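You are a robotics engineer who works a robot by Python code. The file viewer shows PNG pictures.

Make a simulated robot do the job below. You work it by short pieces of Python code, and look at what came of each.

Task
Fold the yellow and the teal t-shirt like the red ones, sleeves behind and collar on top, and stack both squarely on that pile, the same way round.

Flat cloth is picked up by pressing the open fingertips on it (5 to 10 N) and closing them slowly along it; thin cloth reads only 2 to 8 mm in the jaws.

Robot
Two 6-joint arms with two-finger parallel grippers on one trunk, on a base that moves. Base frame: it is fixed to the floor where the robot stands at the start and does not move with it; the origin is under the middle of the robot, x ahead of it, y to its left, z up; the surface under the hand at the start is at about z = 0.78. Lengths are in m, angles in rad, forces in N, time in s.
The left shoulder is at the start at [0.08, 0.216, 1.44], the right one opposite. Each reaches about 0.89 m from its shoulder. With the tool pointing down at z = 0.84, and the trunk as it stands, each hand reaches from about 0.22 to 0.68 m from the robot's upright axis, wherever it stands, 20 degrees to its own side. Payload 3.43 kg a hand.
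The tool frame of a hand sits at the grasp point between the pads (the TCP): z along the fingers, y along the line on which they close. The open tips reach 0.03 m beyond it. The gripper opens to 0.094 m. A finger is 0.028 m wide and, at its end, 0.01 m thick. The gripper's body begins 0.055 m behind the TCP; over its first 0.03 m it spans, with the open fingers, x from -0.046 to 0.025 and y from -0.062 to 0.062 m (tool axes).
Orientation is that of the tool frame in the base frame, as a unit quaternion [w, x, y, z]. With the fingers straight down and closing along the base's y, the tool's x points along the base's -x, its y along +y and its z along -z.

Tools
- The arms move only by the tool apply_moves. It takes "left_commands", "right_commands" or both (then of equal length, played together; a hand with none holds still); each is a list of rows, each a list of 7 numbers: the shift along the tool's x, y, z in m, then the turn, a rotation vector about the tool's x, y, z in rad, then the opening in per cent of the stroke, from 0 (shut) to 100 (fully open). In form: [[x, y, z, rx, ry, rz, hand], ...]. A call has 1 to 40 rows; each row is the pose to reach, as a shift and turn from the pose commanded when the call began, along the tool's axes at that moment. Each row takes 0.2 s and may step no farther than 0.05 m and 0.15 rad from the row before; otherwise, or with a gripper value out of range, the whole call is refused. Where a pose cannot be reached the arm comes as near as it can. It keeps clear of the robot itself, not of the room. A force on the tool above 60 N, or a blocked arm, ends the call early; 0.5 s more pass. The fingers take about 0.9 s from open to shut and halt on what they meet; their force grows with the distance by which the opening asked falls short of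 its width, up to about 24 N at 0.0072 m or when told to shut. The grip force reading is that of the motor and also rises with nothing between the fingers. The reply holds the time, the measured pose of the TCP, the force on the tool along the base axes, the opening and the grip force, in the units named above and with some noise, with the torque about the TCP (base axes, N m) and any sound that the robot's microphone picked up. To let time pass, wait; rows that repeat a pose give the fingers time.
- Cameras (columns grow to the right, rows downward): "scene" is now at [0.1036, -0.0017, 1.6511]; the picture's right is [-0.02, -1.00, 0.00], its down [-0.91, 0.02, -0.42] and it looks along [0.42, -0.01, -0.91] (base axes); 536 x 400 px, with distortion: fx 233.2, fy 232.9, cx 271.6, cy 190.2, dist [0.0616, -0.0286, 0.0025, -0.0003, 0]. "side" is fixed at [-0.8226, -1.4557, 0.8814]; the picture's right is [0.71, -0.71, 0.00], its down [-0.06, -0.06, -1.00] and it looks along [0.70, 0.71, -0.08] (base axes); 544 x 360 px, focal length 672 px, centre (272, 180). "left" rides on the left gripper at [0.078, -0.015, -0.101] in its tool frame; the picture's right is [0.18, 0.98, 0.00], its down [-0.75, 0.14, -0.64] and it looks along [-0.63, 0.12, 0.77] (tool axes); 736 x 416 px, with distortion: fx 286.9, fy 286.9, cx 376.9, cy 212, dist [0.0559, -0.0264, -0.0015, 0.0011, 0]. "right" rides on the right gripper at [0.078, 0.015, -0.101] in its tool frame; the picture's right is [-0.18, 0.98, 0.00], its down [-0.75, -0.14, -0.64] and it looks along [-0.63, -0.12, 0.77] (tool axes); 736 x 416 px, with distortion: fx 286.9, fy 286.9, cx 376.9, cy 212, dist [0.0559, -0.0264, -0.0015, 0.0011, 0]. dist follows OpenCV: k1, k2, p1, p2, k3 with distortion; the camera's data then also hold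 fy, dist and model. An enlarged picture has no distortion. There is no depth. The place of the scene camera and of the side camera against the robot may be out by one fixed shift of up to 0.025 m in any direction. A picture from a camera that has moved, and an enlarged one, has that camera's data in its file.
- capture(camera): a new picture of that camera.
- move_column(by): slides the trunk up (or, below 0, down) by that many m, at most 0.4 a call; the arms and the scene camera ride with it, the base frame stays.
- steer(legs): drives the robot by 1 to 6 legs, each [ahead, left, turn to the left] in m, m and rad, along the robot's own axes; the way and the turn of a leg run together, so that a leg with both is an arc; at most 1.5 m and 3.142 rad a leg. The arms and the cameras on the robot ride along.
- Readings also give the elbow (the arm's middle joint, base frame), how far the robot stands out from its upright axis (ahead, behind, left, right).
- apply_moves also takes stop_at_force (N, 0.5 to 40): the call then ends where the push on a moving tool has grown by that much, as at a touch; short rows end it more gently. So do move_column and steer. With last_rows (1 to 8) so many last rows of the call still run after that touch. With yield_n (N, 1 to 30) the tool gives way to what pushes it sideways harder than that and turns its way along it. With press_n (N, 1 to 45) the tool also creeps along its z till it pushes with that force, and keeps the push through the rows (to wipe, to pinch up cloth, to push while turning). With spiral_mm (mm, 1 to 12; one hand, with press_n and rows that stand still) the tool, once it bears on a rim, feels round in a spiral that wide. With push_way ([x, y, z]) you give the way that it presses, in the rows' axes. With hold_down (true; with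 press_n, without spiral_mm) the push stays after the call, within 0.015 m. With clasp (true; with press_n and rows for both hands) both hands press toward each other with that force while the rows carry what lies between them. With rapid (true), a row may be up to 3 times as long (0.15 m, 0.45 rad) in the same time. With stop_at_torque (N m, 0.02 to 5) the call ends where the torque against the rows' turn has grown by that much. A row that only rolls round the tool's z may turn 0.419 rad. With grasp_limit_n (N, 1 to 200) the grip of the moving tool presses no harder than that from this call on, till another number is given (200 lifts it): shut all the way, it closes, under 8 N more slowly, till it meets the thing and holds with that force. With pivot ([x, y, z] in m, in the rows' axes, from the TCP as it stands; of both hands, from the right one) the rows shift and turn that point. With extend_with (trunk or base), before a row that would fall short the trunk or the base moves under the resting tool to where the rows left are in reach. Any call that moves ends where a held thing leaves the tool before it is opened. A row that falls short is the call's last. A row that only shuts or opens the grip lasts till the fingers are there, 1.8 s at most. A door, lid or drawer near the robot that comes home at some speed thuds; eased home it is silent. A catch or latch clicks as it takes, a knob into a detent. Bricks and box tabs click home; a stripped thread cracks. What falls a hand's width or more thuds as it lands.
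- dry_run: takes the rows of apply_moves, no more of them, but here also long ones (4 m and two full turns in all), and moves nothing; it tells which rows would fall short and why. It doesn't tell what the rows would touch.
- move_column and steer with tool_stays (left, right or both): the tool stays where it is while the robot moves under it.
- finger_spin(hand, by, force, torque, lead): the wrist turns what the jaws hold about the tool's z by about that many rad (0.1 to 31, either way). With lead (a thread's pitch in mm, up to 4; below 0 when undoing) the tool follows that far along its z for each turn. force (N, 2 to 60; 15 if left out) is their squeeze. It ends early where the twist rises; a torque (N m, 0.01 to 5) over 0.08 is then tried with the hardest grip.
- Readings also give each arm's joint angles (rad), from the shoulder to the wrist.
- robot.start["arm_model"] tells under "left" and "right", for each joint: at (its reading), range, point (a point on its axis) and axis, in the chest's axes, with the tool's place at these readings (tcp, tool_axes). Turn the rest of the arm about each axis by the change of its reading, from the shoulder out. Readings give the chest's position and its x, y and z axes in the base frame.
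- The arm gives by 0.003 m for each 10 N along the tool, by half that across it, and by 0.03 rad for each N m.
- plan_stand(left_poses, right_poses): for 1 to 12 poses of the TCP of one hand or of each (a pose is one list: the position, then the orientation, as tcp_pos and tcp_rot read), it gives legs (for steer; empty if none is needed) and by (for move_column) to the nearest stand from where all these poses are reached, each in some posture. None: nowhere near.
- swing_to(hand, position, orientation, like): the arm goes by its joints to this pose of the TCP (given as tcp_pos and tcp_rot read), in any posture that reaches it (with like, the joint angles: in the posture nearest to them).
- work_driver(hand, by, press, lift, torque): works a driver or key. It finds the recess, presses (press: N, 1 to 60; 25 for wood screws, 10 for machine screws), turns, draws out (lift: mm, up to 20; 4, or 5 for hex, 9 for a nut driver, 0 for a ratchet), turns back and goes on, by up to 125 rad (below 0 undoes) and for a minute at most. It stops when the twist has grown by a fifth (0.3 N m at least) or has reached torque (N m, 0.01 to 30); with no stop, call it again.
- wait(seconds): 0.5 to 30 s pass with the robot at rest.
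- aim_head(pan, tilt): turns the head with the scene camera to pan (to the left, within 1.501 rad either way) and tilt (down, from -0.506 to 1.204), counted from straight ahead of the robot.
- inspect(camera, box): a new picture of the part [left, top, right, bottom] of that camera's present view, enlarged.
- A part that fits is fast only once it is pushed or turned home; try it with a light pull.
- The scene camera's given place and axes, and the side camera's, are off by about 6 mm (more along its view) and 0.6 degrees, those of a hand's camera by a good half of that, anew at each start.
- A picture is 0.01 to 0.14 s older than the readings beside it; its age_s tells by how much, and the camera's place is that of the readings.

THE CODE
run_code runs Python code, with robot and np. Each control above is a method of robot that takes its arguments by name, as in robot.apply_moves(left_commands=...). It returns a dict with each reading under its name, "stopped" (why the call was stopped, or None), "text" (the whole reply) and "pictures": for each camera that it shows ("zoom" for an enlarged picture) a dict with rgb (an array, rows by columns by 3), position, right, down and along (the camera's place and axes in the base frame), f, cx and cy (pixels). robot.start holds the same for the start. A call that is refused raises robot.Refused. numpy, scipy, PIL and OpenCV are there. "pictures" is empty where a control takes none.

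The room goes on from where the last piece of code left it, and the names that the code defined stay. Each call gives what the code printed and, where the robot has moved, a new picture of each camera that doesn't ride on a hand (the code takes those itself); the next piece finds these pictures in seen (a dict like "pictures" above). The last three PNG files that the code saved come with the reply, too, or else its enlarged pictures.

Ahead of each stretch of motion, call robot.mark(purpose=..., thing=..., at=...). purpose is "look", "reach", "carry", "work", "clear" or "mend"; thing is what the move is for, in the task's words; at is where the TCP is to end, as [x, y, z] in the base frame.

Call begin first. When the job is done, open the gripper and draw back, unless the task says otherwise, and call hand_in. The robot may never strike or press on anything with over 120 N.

Request:
begin()

```text
The code runs in /workdir/runs/start0.
t: 0.0
left_tcp_pos: [0.4323, 0.4032, 0.9824]
left_tcp_rot: [0.0, 0.0, 1.0, 0.0]
left_ft_force: [0.0, 0.0, 0.0]
left_torque: [0.0, 0.0, 0.0]
left_gripper_width: 0.0941
left_grip_force: 0.1
left_joint angles: [0.489, 0.162, 0.0, 1.841, 0.0, -2.004, -0.489]
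left_elbow: [0.164, 0.26, 1.088]
right_tcp_pos: [0.4564, 0.0628, 0.9571]
right_tcp_rot: [0.0, 0.0, 1.0, 0.0]
right_ft_force: [0.0, 0.0, 0.0]
right_torque: [0.0, 0.0, 0.0]
right_gripper_width: 0.0941
right_grip_force: 0.1
right_joint angles: [-0.637, 0.332, 0.0, 1.524, 0.0, -1.855, 0.637]
right_elbow: [0.2031, -0.125, 1.109]
trunk travel left (down, up): [-0.771, 0.069]
robot x, y, heading: [-0.0035, -0.0009, -0.005]
stands out: [0.51, 0.33, 0.46, 0.31]
chest position: [0.0003, 0.0001, 1.4394]
chest axes: [[1.0, 0.0, -0.0002], [0.0, 1.0, -0.0001], [0.0002, 0.0001, 1.0]]
head pan, tilt: [-0.024, 1.138]
at 0 s; pictures: scene, side
```

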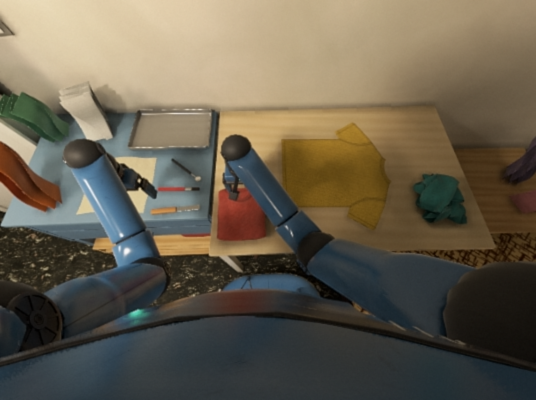

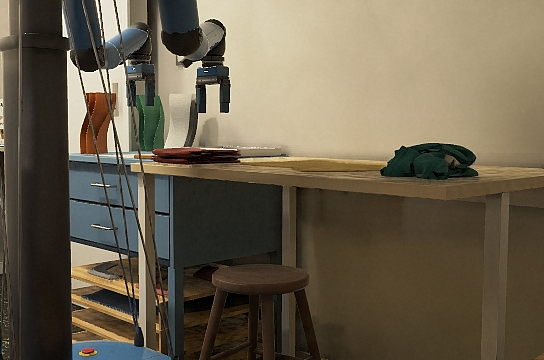

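```python
import json
print(robot.start.keys())
for k,v in robot.start['pictures'].items():
    print(k,{a:b for a,b in v.items() if a!='rgb'})
print(robot.start['arm_model'])
from PIL import Image
r=robot.inspect(camera='scene',box=[200,160,300,260]); Image.fromarray(r['pictures']['zoom']['rgb']).save('a.png')
print({a:b for a,b in r['pictures']['zoom'].items() if a!='rgb'}, r['pictures']['zoom']['rgb'].shape)
r=robot.inspect(camera='scene',box=[270,110,410,240]); Image.fromarray(r['pictures']['zoom']['rgb']).save('b.png')
r=robot.inspect(camera='scene',box=[395,150,495,250]); Image.fromarray(r['pictures']['zoom']['rgb']).save('c.png')
```

```text
dict_keys(['stopped', 'text', 't', 'left_tcp_pos', 'left_tcp_rot', 'left_ft_force', 'left_torque', 'left_gripper_width', 'left_grip_force', 'left_joint angles', 'left_elbow', 'right_tcp_pos', 'right_tcp_rot', 'right_ft_force', 'right_torque', 'right_gripper_width', 'right_grip_force', 'right_joint angles', 'right_elbow', 'trunk travel left (down, up)', 'robot x, y, heading', 'stands out', 'chest position', 'chest axes', 'head pan, tilt', 'pictures', 'arm_model'])
scene {'position': array([ 0.1036, -0.0017,  1.6511]), 'right': array([-2.440e-02, -9.997e-01,  1.000e-04]), 'down': array([-0.9079,  0.0221, -0.4186]), 'along': array([ 0.4184, -0.0103, -0.9082]), 'f': 233.2, 'cx': 271.6, 'cy': 190.2, 'fy': 232.9, 'dist': array([ 0.0616, -0.0286,  0.0025, -0.0003,  0.    ]), 'model': 'radial', 'age_s': 0.048}
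right {'position': array([0.3792, 0.0775, 1.0576]), 'right': array([ 1.837e-01,  9.829e-01, -7.000e-04]), 'down': array([ 0.7542, -0.1405,  0.6415]), 'along': array([ 0.6305, -0.1184, -0.7672]), 'f': 286.9, 'cx': 376.9, 'cy': 212.0, 'fy': 286.9, 'dist': array([ 0.0559, -0.0264, -0.0015,  0.0011,  0.    ]), 'model': 'radial', 'age_s': 0.023}
left {'position': array([0.3539, 0.3879, 1.0831]), 'right': array([-1.846e-01,  9.828e-01, -4.000e-04]), 'down': array([0.7545, 0.142 , 0.6408]), 'along': array([ 0.6298,  0.118 , -0.7677]), 'f': 286.9, 'cx': 376.9, 'cy': 212.0, 'fy': 286.9, 'dist': array([ 0.0559, -0.0264, -0.0015,  0.0011,  0.    ]), 'model': 'radial', 'age_s': 0.022}
side {'position': array([-0.8226, -1.4557,  0.8814]), 'right': array([ 0.7086, -0.7056,  0.    ]), 'down': array([-0.055 , -0.0552, -0.997 ]), 'along': array([ 0.7035,  0.7064, -0.078 ]), 'f': 671.8, 'cx': 272.0, 'cy': 180.0, 'age_s': 0.089}
{'left': {'at': [0.48904, 0.16266, 0.0, 1.84167, 0.0, -2.00434, -0.48922], 'range': [[-1.8675, 1.8675], [-1.15192, 2.16421], [0.0, 0.0], [0.03491, 2.56563], [-2.86234, 2.86234], [-2.00713, 2.00713], [-3.00197, 3.00197]], 'point': [[0.0797, 0.2155, 0.1021], [0.0797, 0.2155, 0.0002], [0.0953, 0.2238, -0.107], [0.1638, 0.2603, -0.3514], [0.259, 0.3109, -0.3423], [0.4319, 0.4029, -0.2515], [0.4319, 0.403, -0.3215]], 'axis': [[-0.0002, -0.0001, 1.0], [0.4698, -0.8828, 0.0], [0.0, 0.0, 0.0], [0.4698, -0.8828, 0.0], [-0.801, -0.4263, -0.4202], [0.4698, -0.8828, 0.0], [0.0, -0.0001, 1.0]], 'slides': [False, False, False, False, False, False, False], 'tcp': [0.4319, 0.403, -0.4565], 'tool_axes': [[-1.0, 0.0001, 0.0], [0.0001, 1.0, 0.0001], [0.0, 0.0001, -1.0]]}, 'right': {'at': [-0.63705, 0.33074, 0.0, 1.52437, -0.00017, -1.85476, 0.63739], 'range': [[-1.8675, 1.8675], [-1.15192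, 2.16421], [0.0, 0.0], [0.03491, 2.56563], [-2.86234, 2.86234], [-2.00713, 2.00713], [-3.00197, 3.00197]], 'point': [[0.0797, -0.2158, 0.1021], [0.0797, -0.2158, 0.0002], [0.1081, -0.1948, -0.1026], [0.2025, -0.1249, -0.3305], [0.2893, -0.0607, -0.3375], [0.4559, 0.0626, -0.2769], [0.4559, 0.0626, -0.3469]], 'axis': [[0.0002, 0.0001, -1.0], [0.5948, -0.8038, 0.0], [0.0, 0.0, 0.0], [0.5948, -0.8038, 0.0], [0.7715, 0.5709, 0.2809], [0.5948, -0.8039, 0.0002], [0.0006, 0.0002, -1.0]], 'slides': [False, False, False, False, False, False, False], 'tcp': [0.456, 0.0626, -0.4819], 'tool_axes': [[-1.0, 0.0004, -0.0006], [0.0004, 1.0, 0.0002], [0.0006, 0.0002, -1.0]]}}
{'position': array([ 0.1036, -0.0017,  1.6511]), 'right': array([-2.440e-02, -9.997e-01,  1.000e-04]), 'down': array([-0.9079,  0.0221, -0.4186]), 'along': array([ 0.4184, -0.0103, -0.9082]), 'f': 926.5, 'cx': 352.9, 'cy': 120.0, 'age_s': 0.048} (396, 536, 3)
at 0 s; pictures: a.png, b.png, c.png
```

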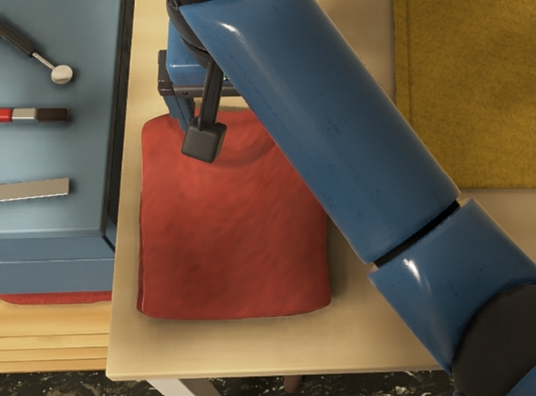

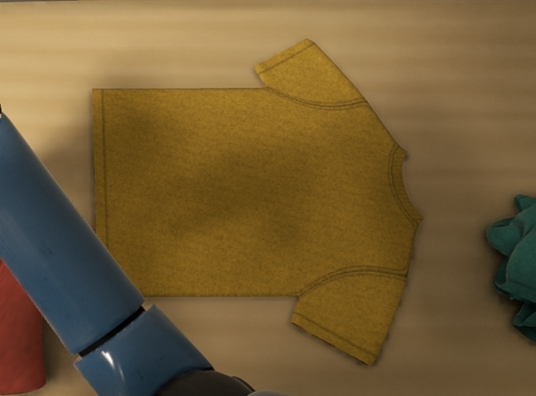

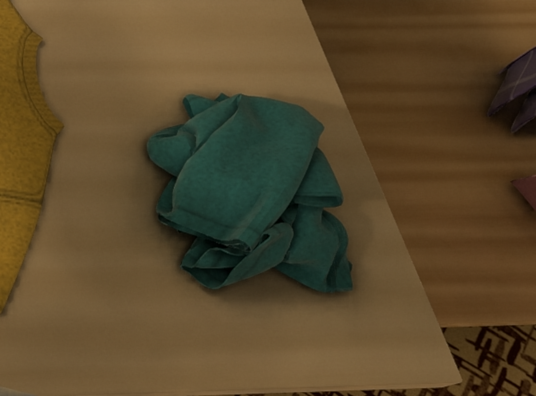

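```python
r=robot.capture(camera='right'); Image.fromarray(r['pictures']['right']['rgb']).save('a.png')
r=robot.inspect(camera='side',box=[130,120,270,200]); Image.fromarray(r['pictures']['zoom']['rgb']).save('b.png')
r=robot.inspect(camera='side',box=[360,120,510,200]); Image.fromarray(r['pictures']['zoom']['rgb']).save('c.png')
```

```text
at 0 s; pictures: a.png, b.png, c.png
```

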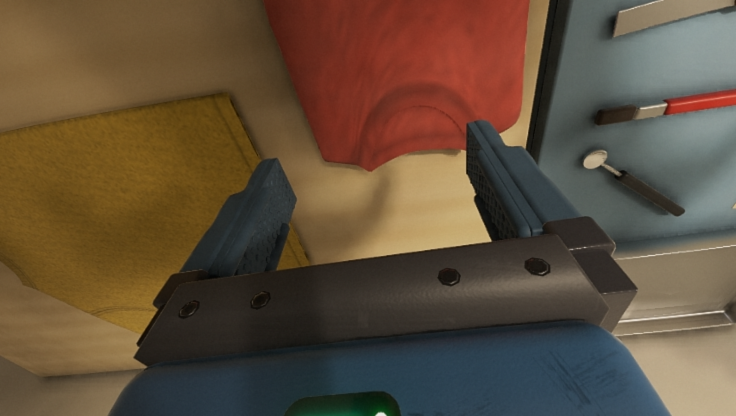

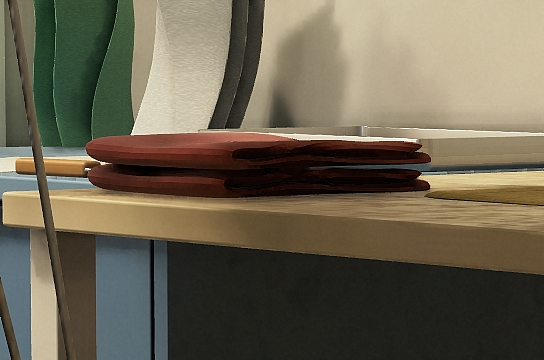

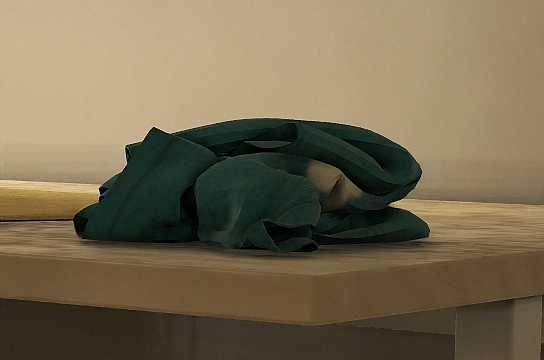

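```python
import cv2
from scipy.spatial.transform import Rotation as Rot
def proj(p,P):
    P=np.asarray(P,float); d=P-p['position']
    x=d@p['right']; y=d@p['down']; z=d@p['along']
    x=x/z;y=y/z
    if p.get('dist') is not None and 'dist' in p:
        k1,k2,p1,p2,k3=p['dist']; r2=x*x+y*y; rad=1+k1*r2+k2*r2*r2+k3*r2**3
        x,y=x*rad+2*p1*x*y+p2*(r2+2*x*x), y*rad+p1*(r2+2*y*y)+2*p2*x*y
    return np.stack([p['f']*x+p['cx'],p.get('fy',p['f'])*y+p['cy']],-1)
def ray(p,u,v):
    K=np.array([[p['f'],0,p['cx']],[0,p.get('fy',p['f']),p['cy']],[0,0,1]])
    D=np.array(p['dist']) if 'dist' in p else np.zeros(5)
    x,y=cv2.undistortPoints(np.array([[[u,v]]],float),K,D)[0,0]
    d=p['right']*x+p['down']*y+p['along']; return d/np.linalg.norm(d)
def hit(p,u,v,z=0.78):
    d=ray(p,u,v); return p['position']+d*(z-p['position'][2])/d[2]
def tri(*obs):
    A=np.zeros((3,3));b=np.zeros(3)
    for p,u,v in obs:
        d=ray(p,u,v);M=np.eye(3)-np.outer(d,d);A+=M;b+=M@p['position']
    X=np.linalg.solve(A,b)
    return X,[np.round(proj(p,X)-[u,v],1) for p,u,v in obs]
def ortho(p,x0,x1,y0,y1,z=0.78,s=1000,grid=0.05,gain=1.0,name=None):
    # up = +x, left = +y
    H=int((x1-x0)*s);W=int((y1-y0)*s)
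    X=x1-(np.arange(H)+.5)/s;Y=y1-(np.arange(W)+.5)/s
    P=np.stack(np.broadcast_arrays(X[:,None],Y[None,:],np.array(z)),-1)
    uv=proj(p,P).astype(np.float32)
    im=cv2.remap(p['rgb'],uv[...,0],uv[...,1],cv2.INTER_CUBIC)
    im=np.clip(im*gain,0,255).astype(np.uint8).copy()
    if grid:
        ov=im.copy()
        for x in np.arange(np.ceil(x0/grid)*grid,x1,grid):
            r=int((x1-x)*s);cv2.line(ov,(0,r),(W,r),(255,255,255),1);cv2.putText(im,'%.2f'%x,(2,r-2),0,0.4,(255,255,255),1);cv2.putText(ov,'%.2f'%x,(2,r-2),0,0.4,(255,255,255),1)
        for y in np.arange(np.ceil(y0/grid)*grid,y1,grid):
            c=int((y1-y)*s);cv2.line(ov,(c,0),(c,H),(255,255,255),1);cv2.putText(im,'%.2f'%y,(c+2,12),0,0.4,(255,255,255),1);cv2.putText(ov,'%.2f'%y,(c+2,12),0,0.4,(255,255,255),1)
        im=cv2.addWeighted(im,0.75,ov,0.25,0)
    if name: Image.fromarray(im).save(name)
    return im
def zoom(box,cam='scene',name=None,gain=1.0):
    p=robot.inspect(camera=cam,box=[int(b) for b in box])['pictures']['zoom']
    if name: save(p,name,gain)
    return p
def save(p,name,gain=1.0,scale=1):
    im=np.clip(p['rgb']*float(gain),0,255).astype(np.uint8)
    if scale!=1: im=cv2.resize(im,None,fx=scale,fy=scale,interpolation=cv2.INTER_CUBIC)
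    Image.fromarray(im).save(name)
def cap(cam): return robot.capture(camera=cam)['pictures'][cam]
S0=cap('scene');R0=cap('right');D0=cap('side')
ortho(S0,0.1,0.95,-1.0,0.3,s=900,name='a.png',gain=1.3)
Z=zoom([330,135,410,215]); save(Z,'b.png',1.6,2)
ortho(R0,0.2,0.6,-0.15,0.25,z=0.825,s=2000,name='c.png')
```

```text
at 0 s; pictures: a.png, b.png, c.png
```

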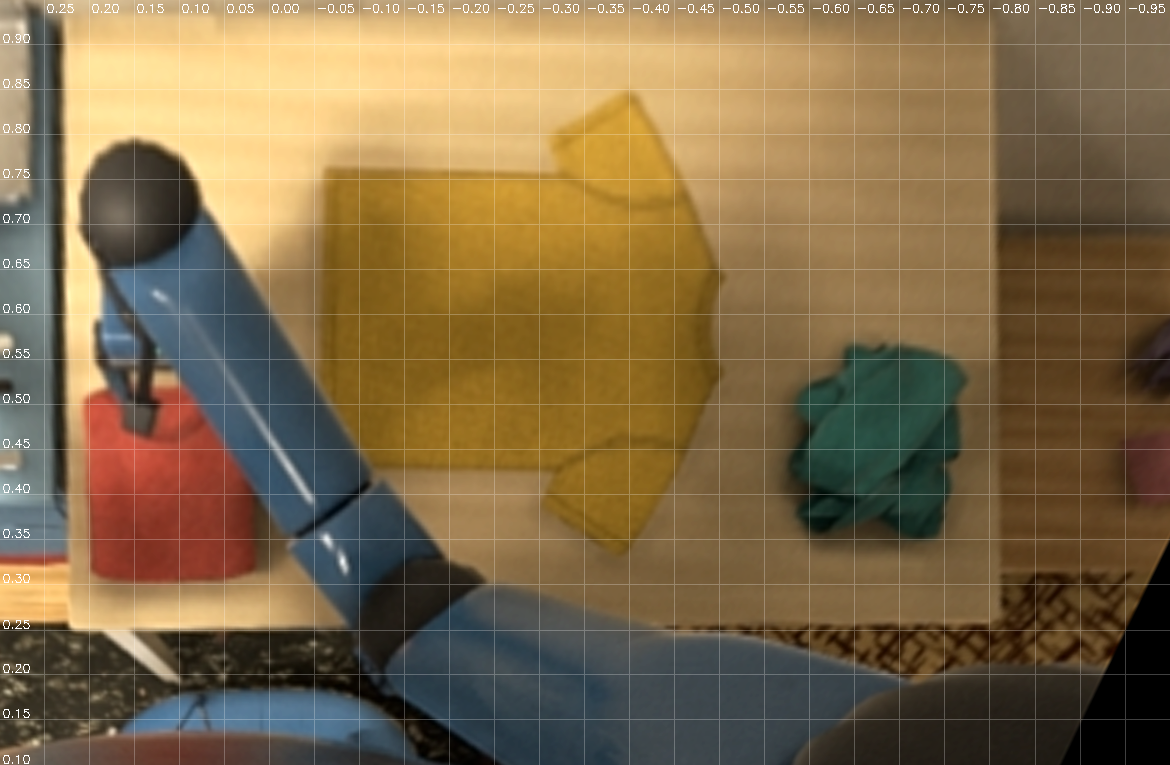

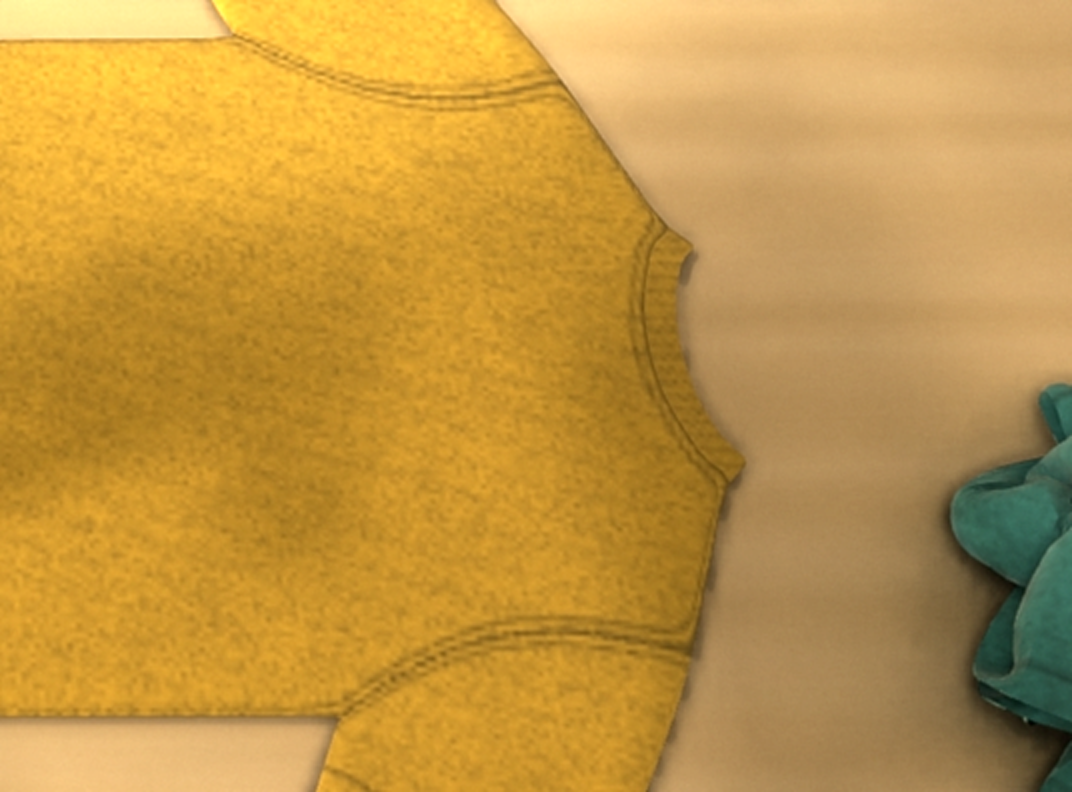

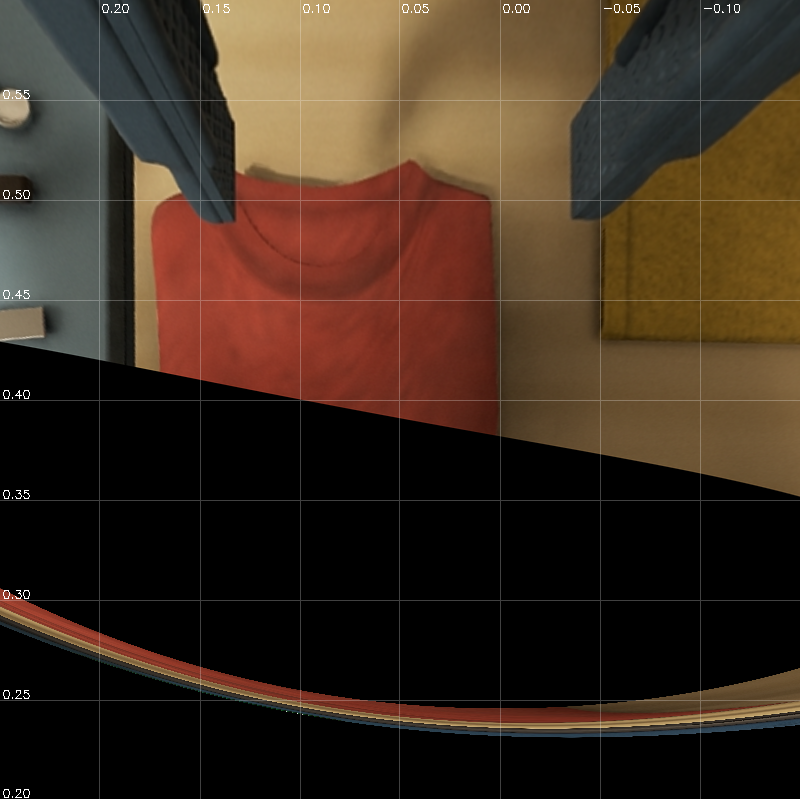

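```python
AM=robot.start['arm_model']
from scipy.optimize import least_squares
def fk(h,q,full=False):
    m=AM[h];R=np.eye(3);t=np.zeros(3);pts=[]
    for i in range(7):
        a=np.array(m['axis'][i]);p=np.array(m['point'][i])
        pts.append(R@p+t)
        if np.linalg.norm(a)<.5: continue
        Ri=Rot.from_rotvec(a/np.linalg.norm(a)*(q[i]-m['at'][i])).as_matrix()
        t=R@(p-Ri@p)+t;R=R@Ri
    P=R@np.array(m['tcp'])+t;RT=R@np.array(m['tool_axes']).T
    return (P,RT,pts) if full else (P,RT)
IDX=[0,1,3,4,5,6]
def ik(h,P,R,q0=None):
    m=AM[h];q0=np.array(m['at'] if q0 is None else q0,float)
    lo=np.array(m['range'])[IDX,0];hi=np.array(m['range'])[IDX,1]
    def f(x):
        q=np.zeros(7);q[IDX]=x;p,r=fk(h,q)
        return np.r_[p-P,0.2*Rot.from_matrix(r@R.T).as_rotvec()]
    s=least_squares(f,np.clip(q0[IDX],lo+1e-4,hi-1e-4),bounds=(lo,hi),xtol=1e-5,ftol=1e-6)
    q=np.zeros(7);q[IDX]=s.x
    return q,np.linalg.norm(s.fun)
for h in ['left','right']:
    print(h,np.round(fk(h,np.zeros(7),True)[2],3),np.round(fk(h,np.zeros(7))[0],3),np.round(fk(h,np.zeros(7))[1],2))
for z in [0.2,0.3,0.4]: print('base front',z,hit(S0,270,273,z))
Z=zoom([0,230,360,360],'side');save(Z,'a.png',1.8,2)
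Z=zoom([200,230,340,310],'scene');save(Z,'b.png',1.8,2)
Z=zoom([425,145,465,180],'side');save(Z,'c.png',2.5,1)
```

```text
left [[ 0.08   0.216  0.102]
 [ 0.08   0.216  0.   ]
 [ 0.08   0.216 -0.108]
 [ 0.117  0.216 -0.362]
 [ 0.08   0.216 -0.464]
 [ 0.08   0.216 -0.68 ]
 [ 0.08   0.216 -0.75 ]] [ 0.08   0.216 -0.885] [[-1. -0.  0.]
 [-0.  1.  0.]
 [-0.  0. -1.]]
right [[ 0.08  -0.216  0.102]
 [ 0.08  -0.216  0.   ]
 [ 0.08  -0.216 -0.108]
 [ 0.117 -0.216 -0.362]
 [ 0.08  -0.216 -0.464]
 [ 0.08  -0.216 -0.68 ]
 [ 0.08  -0.216 -0.75 ]] [ 0.08  -0.216 -0.885] [[-1. -0.  0.]
 [-0.  1.  0.]
 [-0.  0. -1.]]
base front 0.2 [0.23960917 0.00413093 0.2       ]
base front 0.3 [0.23023634 0.0037291  0.3       ]
base front 0.4 [0.22086351 0.00332728 0.4       ]
at 0 s; pictures: a.png, b.png, c.png
```

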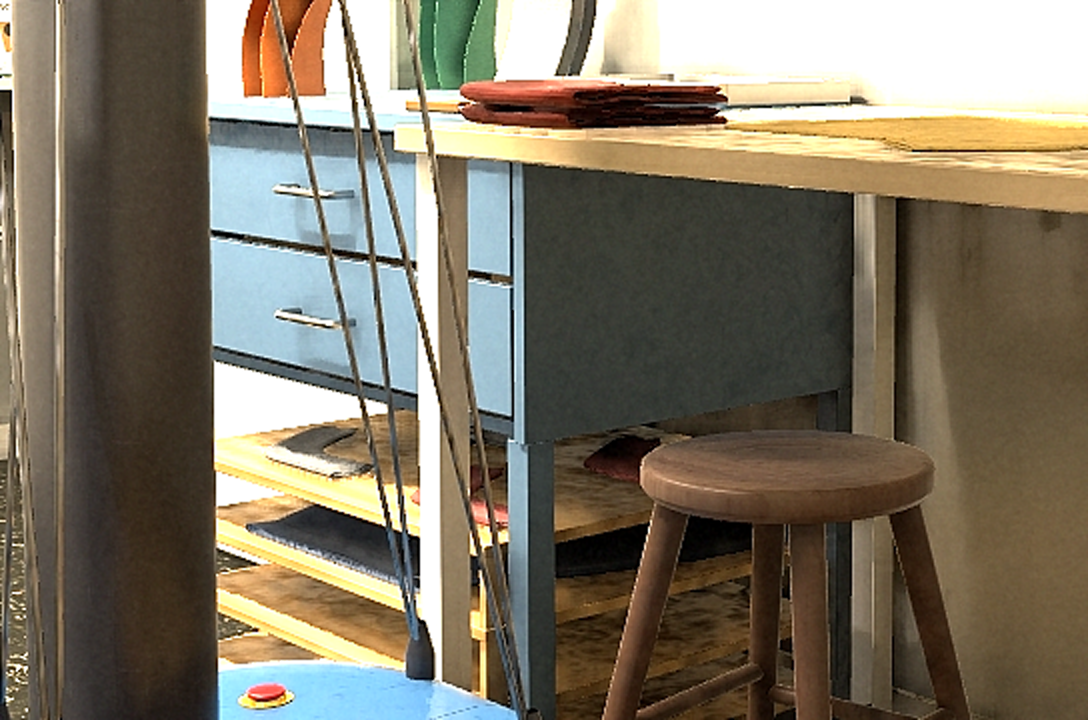

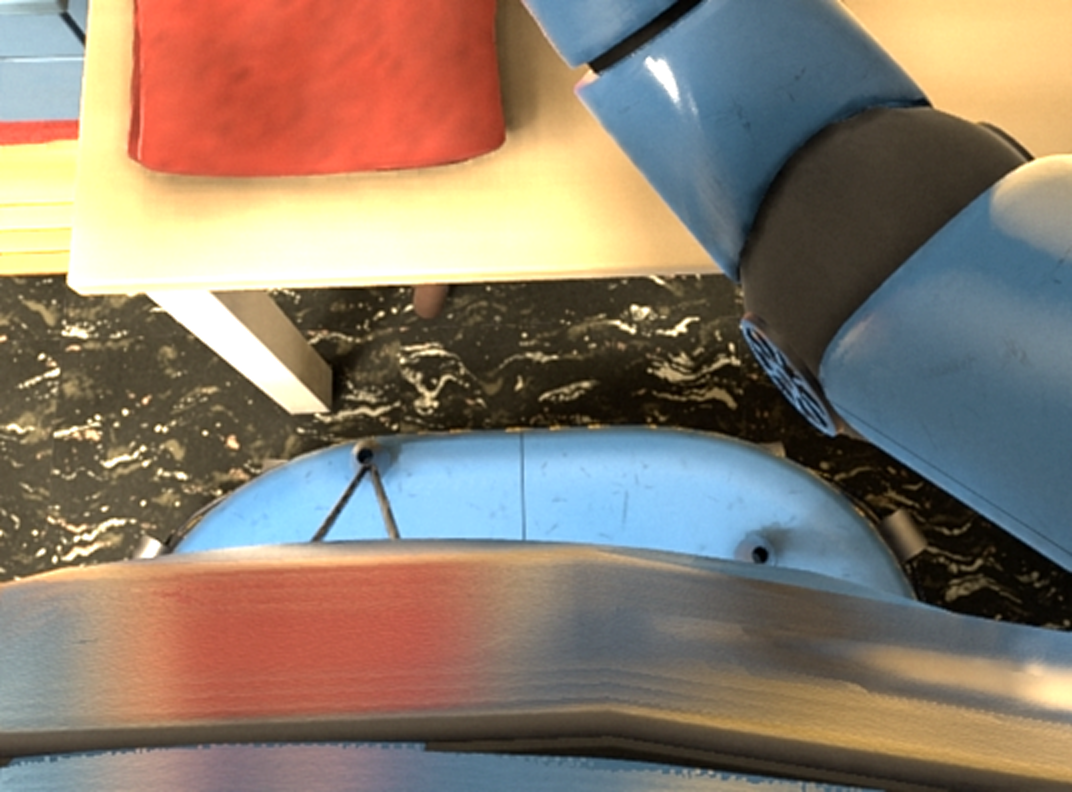

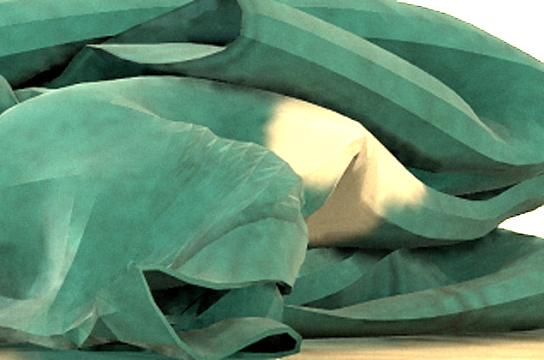

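```python
ST=dict(robot.start)
def pose(h,st=None):
    st=st or ST
    w,x,y,z=st[h+'_tcp_rot']; return np.array(st[h+'_tcp_pos'],float),Rot.from_quat([x,y,z,w]).as_matrix()
def overlay(p,h,name,gain=1.5,sc=2):
    P,R=pose(h);w=ST[h+'_gripper_width']/2
    im=cv2.resize(np.clip(p['rgb']*gain,0,255).astype(np.uint8),None,fx=sc,fy=sc,interpolation=cv2.INTER_CUBIC)
    for s in (1,-1):
        pts=np.array([[a,s*b,0.03] for a,b in [(-.014,w),(.014,w),(.014,w+.01),(-.014,w+.01)]])@R.T+P
        uv=(proj(p,pts)+.5)*sc-.5
        cv2.polylines(im,[uv.astype(np.int32)],True,(255,0,255),1)
    Image.fromarray(im).save(name)
ZL=zoom([105,150,180,210]);overlay(ZL,'left','a.png')
ZS=zoom([110,40,250,130],'side');overlay(ZS,'right','b.png',1.5,2)
overlay(R0,'right','c.png',1.5,1.5)
print(hit(S0,256,269,0.0))
def Rt(yaw=0,pitch=0,roll=0):
    # yaw about base z (deg), pitch>0: fingers point toward the yawed +x, roll>0: fingers point toward yawed +y
    return (Rot.from_euler('z',yaw,degrees=True)*Rot.from_euler('y',-pitch,degrees=True)*Rot.from_euler('x',roll,degrees=True)).as_matrix()@np.diag([-1.,1,-1])
for cz in [1.44,1.36,1.3,1.24,1.18]:
    print('chest',cz)
    for x in [0.29,0.37,0.45,0.53,0.61,0.68,0.72,0.755]:
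        ok=[p for p in range(-60,61,5) if ik('right',np.array([x,-0.17,0.812-cz]),Rt(0,p))[1]<0.002]
        print('  ',x,(min(ok),max(ok)) if ok else None,end='')
    print()
```

```text
[0.28578215 0.09810991 0.        ]
chest 1.44
   0.29 (-35, 60)   0.37 (-50, 60)   0.45 (-35, 60)   0.53 (-20, 60)   0.61 (0, 60)   0.68 (25, 60)   0.72 None   0.755 None
chest 1.36
   0.29 (-15, 60)   0.37 (-15, 60)   0.45 (-20, 60)   0.53 (-35, 60)   0.61 (-15, 60)   0.68 (5, 60)   0.72 (15, 60)   0.755 (30, 60)
chest 1.3
   0.29 (-5, 60)   0.37 (0, 60)   0.45 (-5, 60)   0.53 (-10, 60)   0.61 (-20, 60)   0.68 (-5, 60)   0.72 (5, 60)   0.755 (20, 60)
chest 1.24
   0.29 (5, 60)   0.37 (10, 60)   0.45 (10, 60)   0.53 (5, 60)   0.61 (-30, 60)   0.68 (-10, 60)   0.72 (0, 60)   0.755 (10, 60)
chest 1.18
   0.29 (60, 60)   0.37 (20, 60)   0.45 (20, 60)   0.53 (15, 60)   0.61 (5, 60)   0.68 (-15, 60)   0.72 (-5, 60)   0.755 (5, 60)
at 0 s; pictures: a.png, b.png, c.png
```

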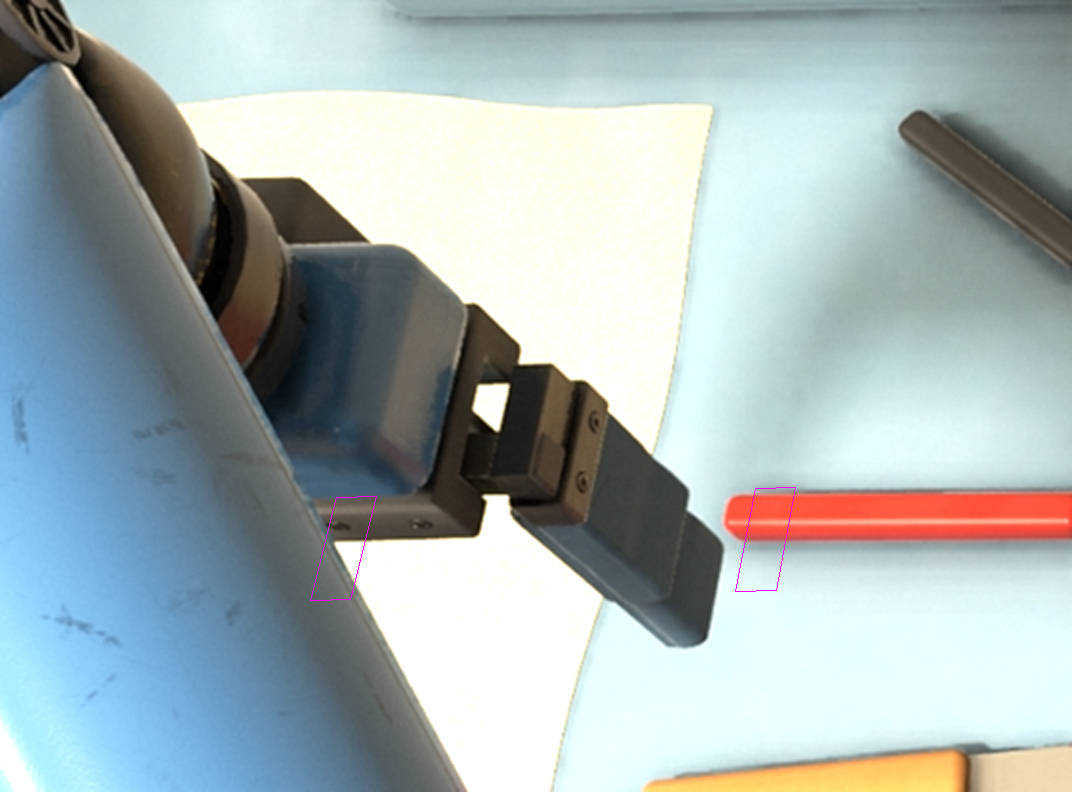

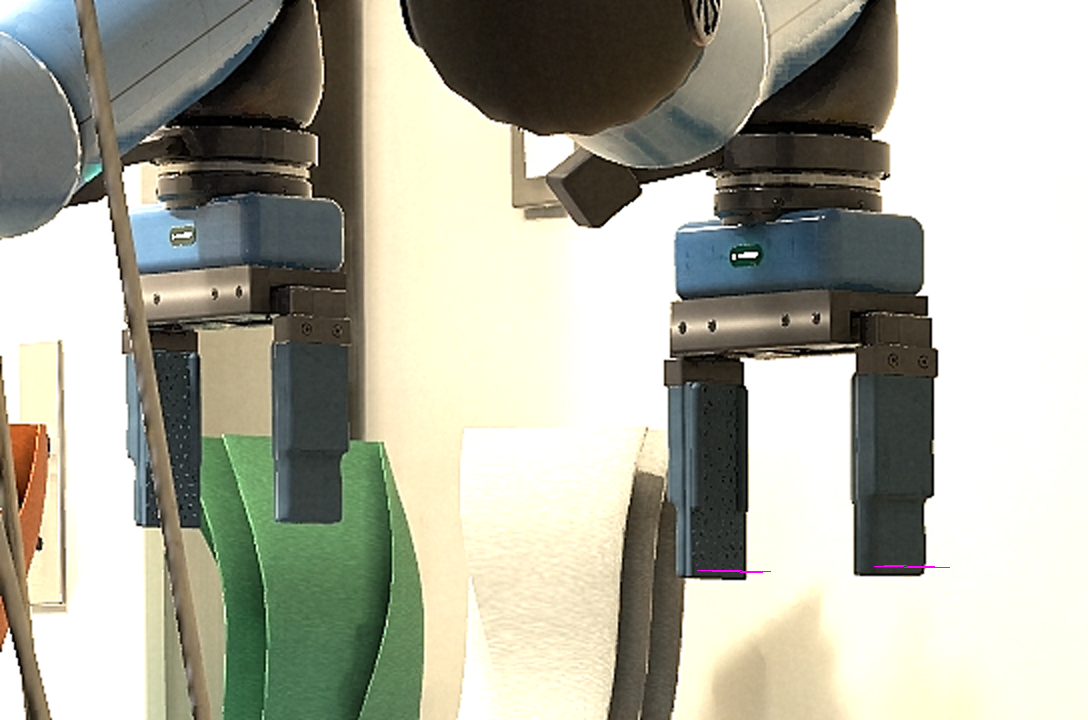

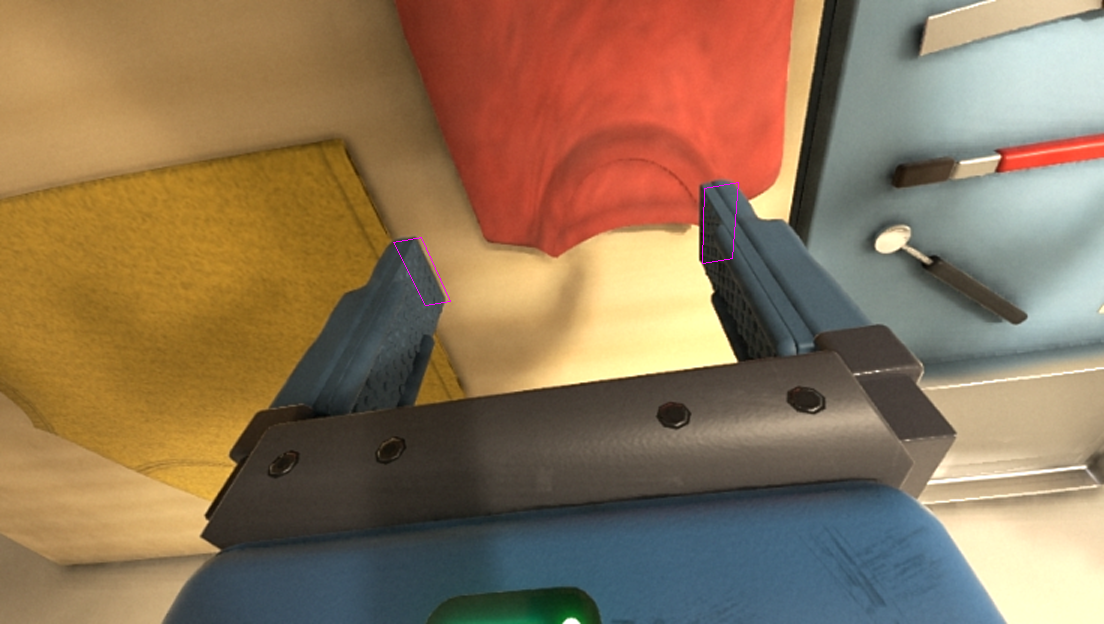

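```python
Zb=zoom([200,230,340,310],'scene')
print('stool foot',hit(Zb,428/2,315/2,0.0),'leg',hit(Zb,330/2,410/2,0.0),hit(Zb,295/2,412/2,0.0),'cable',hit(Zb,365/2,455/2,0.35))
from scipy.interpolate import PchipInterpolator,CubicSpline
from scipy.spatial.transform import Slerp
def upd(r):
    global ST
    ST={**ST,**{k:v for k,v in r.items() if k not in('pictures',)}}
    return r
def rep(r=None):
    s=ST
    for h in('left','right'):
        print(h,np.round(s[h+'_tcp_pos'],4),'F',np.round(s[h+'_ft_force'],1),'w',s[h+'_gripper_width'],'g',s[h+'_grip_force'],'q',np.round(s[h+'_joint angles'],2))
    print('t',s['t'],'stopped',s.get('stopped'),'base',s['robot x, y, heading'],'chest',s['chest position'])
GR={'left':100,'right':100}
def tip2tcp(tip,R): return np.array(tip,float)-0.03*R[:,2]
def tip(h):
    P,R=pose(h);return P+0.03*R[:,2]
def plan(L=None,R=None,step=0.04,rstep=0.125,nmin=1,smooth=True,ease=True):
    # waypoints: (tip position, rotation or None, opening or None); same count for both hands
    W={h:w for h,w in(('left',L),('right',R)) if w}
    n=len(next(iter(W.values())));K={}
    for h,w in W.items():
        P0,R0_=pose(h);ps=[P0+0.03*R0_[:,2]];rs=[R0_];gs=[GR[h]]
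        for a in w:
            ps.append(np.array(a[0],float) if a[0] is not None else ps[-1]);rs.append(a[1] if len(a)>1 and a[1] is not None else rs[-1]);gs.append(a[2] if len(a)>2 and a[2] is not None else gs[-1])
        K[h]=(np.array(ps),Rot.from_matrix(np.array(rs)),np.array(gs,float))
    d=np.full(n,0.05)
    for h,(ps,rs,gs) in K.items():
        d=np.maximum(d,np.linalg.norm(np.diff(ps,axis=0),axis=1)/step)
        d=np.maximum(d,(rs[1:]*rs[:-1].inv()).magnitude()/rstep)
    T=np.r_[0,np.cumsum(d)];N=max(int(np.ceil(T[-1])),nmin)
    while True:
        u=np.arange(1,N+1)/N
        if ease and N>3: u=0.7*u+0.3*(0.5-0.5*np.cos(np.pi*u))
        t=np.clip(u*T[-1],0,T[-1]);out={};ok=True
        for h,(ps,rs,gs) in K.items():
            p=PchipInterpolator(T,ps)(t) if smooth and n>1 else np.stack([np.interp(t,T,ps[:,i]) for i in range(3)],1)
            r=Slerp(T,rs)(t);g=np.interp(t,T,gs);M=r.as_matrix();p=p-0.03*M[:,:,2]
            P0,R0_=pose(h)
            if np.linalg.norm(np.diff(np.vstack([P0,p]),axis=0),axis=1).max()>0.048: ok=False
            rv=Rot.from_matrix(R0_.T@M).as_rotvec()
            if np.linalg.norm(np.diff(np.vstack([np.zeros(3),rv]),axis=0),axis=1).max()>0.147 and Rot.from_matrix(R0_.T@M).magnitude().max()<2.5: ok=False
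            rr=Rot.from_matrix(np.concatenate([R0_[None],M]))
            if (rr[1:]*rr[:-1].inv()).magnitude().max()>0.145: ok=False
            out[h]=(p,M,g)
        if ok: return out
        N+=1
def rows(h,p,M,g,ref=None):
    P0,R0_=ref or pose(h)
    return [[*map(float,R0_.T@(p[i]-P0)),*map(float,Rot.from_matrix(R0_.T@M[i]).as_rotvec()),float(np.clip(g[i],0,100))] for i in range(len(p))]
def dry(L=None,R=None,**k):
    o=plan(L,R,**k);a={h+'_commands':rows(h,*v)[:40] for h,v in o.items()}
    print(len(next(iter(o.values()))[0]),'rows:',robot.dry_run(**a)['text'])
def go(L=None,R=None,step=0.04,rstep=0.125,nmin=1,smooth=True,ease=True,quiet=False,**kw):
    o=plan(L,R,step,rstep,nmin,smooth,ease);N=len(next(iter(o.values()))[0])
    for i in range(0,N,40):
        a={h+'_commands':rows(h,*[x[i:i+40] for x in v]) for h,v in o.items()}
        r=upd(robot.apply_moves(**a,**kw))
        for h,v in o.items(): GR[h]=float(v[2][i:i+40][-1])
        if r['stopped']: break
    if not quiet:
        rep()
        extra=[l for l in r['text'].split('\n') if not any(l.startswith(x) for x in('t:','left_','right_','trunk tr','robot x','stands','chest','head'))]
        if extra: print(extra)
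    return r
L0=cap('left');save(L0,'a.png',1.2,1.5)
Zc=zoom([140,140,220,225]);save(Zc,'b.png',1.1,2)
```

```text
stool foot [0.35076306 0.09879173 0.        ] leg [0.2724783  0.18390611 0.        ] [0.27156542 0.21434681 0.        ] cable [0.20700261 0.12000134 0.35      ]
at 0 s; pictures: a.png, b.png
```

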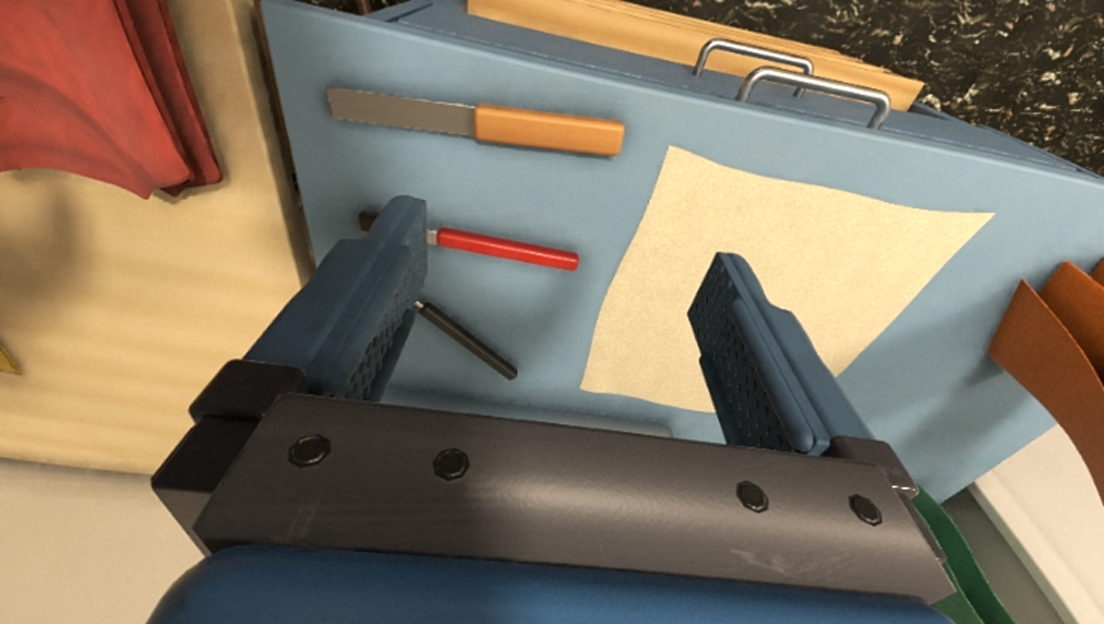

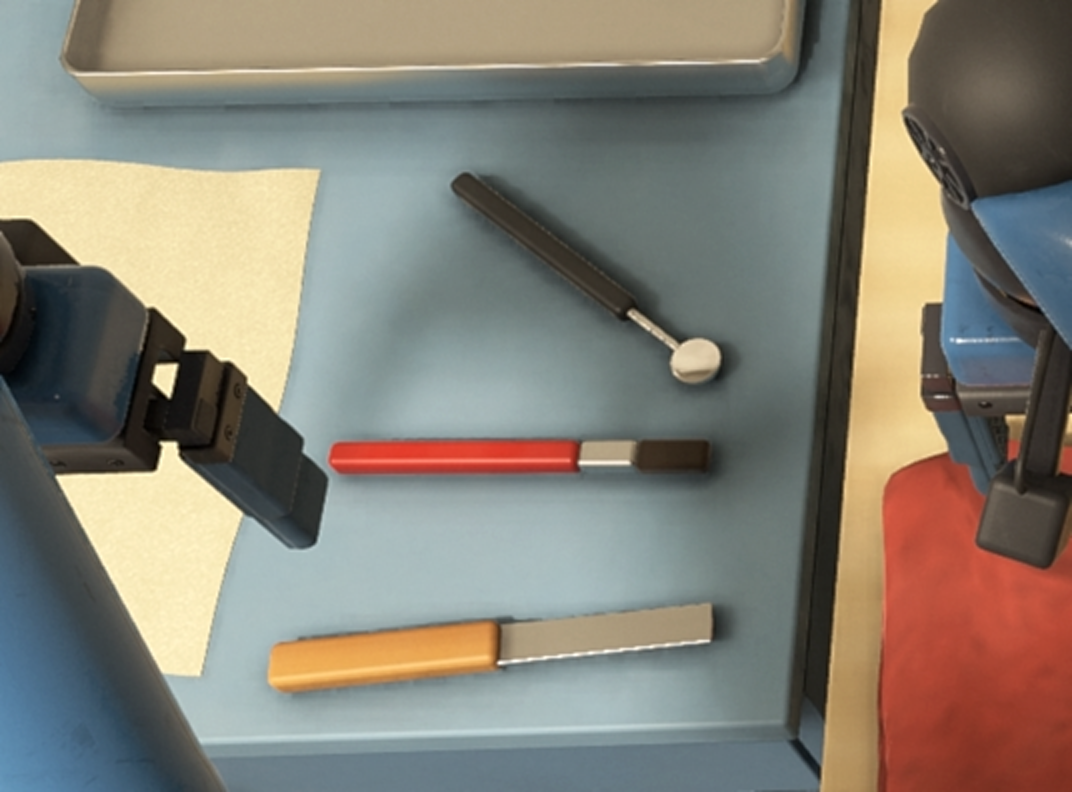

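```python
def px(u,v,s): return ((u+.5)/s-.5,(v+.5)/s-.5)
F=[((331,119),(920,56),(711,604)),((328,88),(926,20),(712,641)),((515,374),(1022,317),(458,180)),((438,237),(999,160),(578,457))]
CAL=[]
for l,r_,s in F:
    X,e=tri((L0,*px(*l,1.5)),(R0,*px(*r_,1.5)))
    print(np.round(X,4),e,np.round(X-hit(Zc,*px(*s,2),X[2]),4))
    CAL.append((Zc,px(*s,2),X))
print('hem near',hit(R0,*px(342,139,1.5),0.783),'hem far',hit(L0,*px(21,373,1.5),0.783))
print('red corner',tri((L0,*px(188,178,1.5)),(R0,*px(776,187,1.5))))
robot.mark(purpose='reach',thing='yellow t-shirt',at=[0.516,-0.16,0.957])
r=upd(robot.steer(legs=[[0.06,-0.22,0.005]]));rep()
```

```text
[0.4605 0.2555 0.7856] [array([-0.2, -2.5]), array([-0.2,  3. ])] [ 0.0149 -0.0193  0.    ]
[0.4439 0.2551 0.7824] [array([-0.2, -1.9]), array([-0.2,  2.3])] [ 0.0139 -0.0185  0.    ]
[0.6749 0.3969 0.7848] [array([ 0.3, -2.4]), array([0.8, 3. ])] [ 0.0137 -0.0183  0.    ]
[0.5312 0.3218 0.7861] [array([ 0.2, -3.2]), array([0.2, 4. ])] [ 0.0152 -0.0184 -0.    ]
hem near [ 0.44033401 -0.07269576  0.783     ] hem far [ 0.77181437 -0.08694826  0.783     ]
red corner (array([0.50402137, 0.17717713, 0.81636767]), [array([-0.1, -0.9]), array([0., 1.])])
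left [0.4619 0.2897 0.9823] F [-0.7 -0.1  0.5] w 0.0941 g 0.0 q [ 0.49  0.16  0.    1.84  0.   -2.   -0.49]
right [ 0.4868 -0.0505  0.9568] F [ 0.1 -1.1  0.6] w 0.0941 g 0.2 q [-0.64  0.33  0.    1.52  0.   -1.85  0.64]
t 5.7 stopped stopped in leg 1: the robot was blocked (the scanner: something stands in the base's way); the commanded pose is now the measured one base [0.0326, -0.1149, 0.005] chest [0.0305, -0.1139, 1.4394]
at 6 s; pictures: scene, side
```

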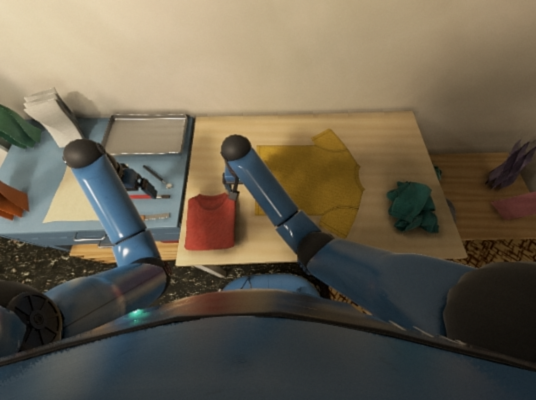

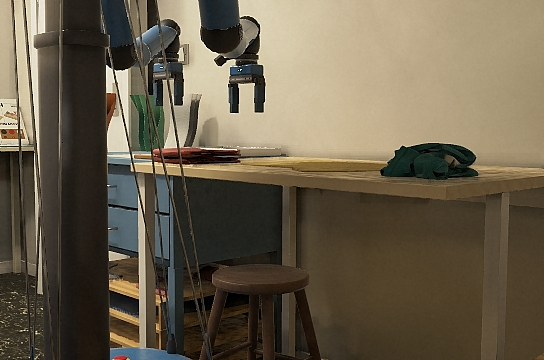

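```python
print(r['text'])
SOFF=np.array([0.0145,-0.0185,0.0])
def fix(p):
    p=dict(p);p['position']=p['position']+SOFF;return p
def sz(box,name=None,gain=1.3,sc=2):
    p=fix(zoom(box))
    if name: save(p,name,gain,sc)
    return p
def szw(x0,x1,y0,y1,z=0.785):
    p=fix(cap('scene'));uv=proj(p,np.array([[x,y,z] for x in(x0,x1) for y in(y0,y1)]))
    a=np.clip(uv.min(0),0,None);b=np.minimum(uv.max(0),[535,399])
    return sz([a[0],a[1],b[0],b[1]])
def top(x0,x1,y0,y1,name='a.png',z=0.785,s=None,gain=1.4,grid=0.05):
    p=szw(x0,x1,y0,y1,z);s=s or min(1100/(y1-y0),900/(x1-x0))
    ortho(p,x0,x1,y0,y1,z=z,s=s,gain=gain,name=name,grid=grid);return p
Zb=sz([190,235,370,320],'a.png',2.0)
RED=top(0.25,0.58,-0.08,0.26,'b.png',z=0.82,gain=1.1)
Z=zoom([60,230,360,360],'side');save(Z,'c.png',1.8,2)
```

```text
t: 5.7
left_tcp_pos: [0.4619, 0.2897, 0.9823]
left_tcp_rot: [0.0, -0.001, 1.0, 0.0]
left_ft_force: [-0.7, -0.1, 0.5]
left_torque: [0.05, -0.07, -0.08]
left_gripper_width: 0.0941
left_grip_force: 0.0
left_joint angles: [0.489, 0.162, 0.0, 1.841, 0.0, -2.005, -0.489]
left_elbow: [0.194, 0.146, 1.088]
right_tcp_pos: [0.4868, -0.0505, 0.9568]
right_tcp_rot: [0.0, -0.001, 1.0, 0.0]
right_ft_force: [0.1, -1.1, 0.6]
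right_torque: [0.12, -0.02, -0.16]
right_gripper_width: 0.0941
right_grip_force: 0.2
right_joint angles: [-0.637, 0.332, 0.0, 1.522, 0.0, -1.854, 0.637]
right_elbow: [0.233, -0.238, 1.109]
trunk travel left (down, up): [-0.771, 0.069]
robot x, y, heading: [0.0326, -0.1149, 0.005]
stands out: [0.51, 0.37, 0.46, 0.36]
chest position: [0.0305, -0.1139, 1.4394]
chest axes: [[1.0, 0.0015, -0.0002], [-0.0015, 1.0, -0.0001], [0.0002, 0.0001, 1.0]]
head pan, tilt: [-0.024, 1.138]
stops so far: 1
stopped in leg 1: the robot was blocked (the scanner: something stands in the base's way); the commanded pose is now the measured one
at 6 s; pictures: a.png, b.png, c.png
```

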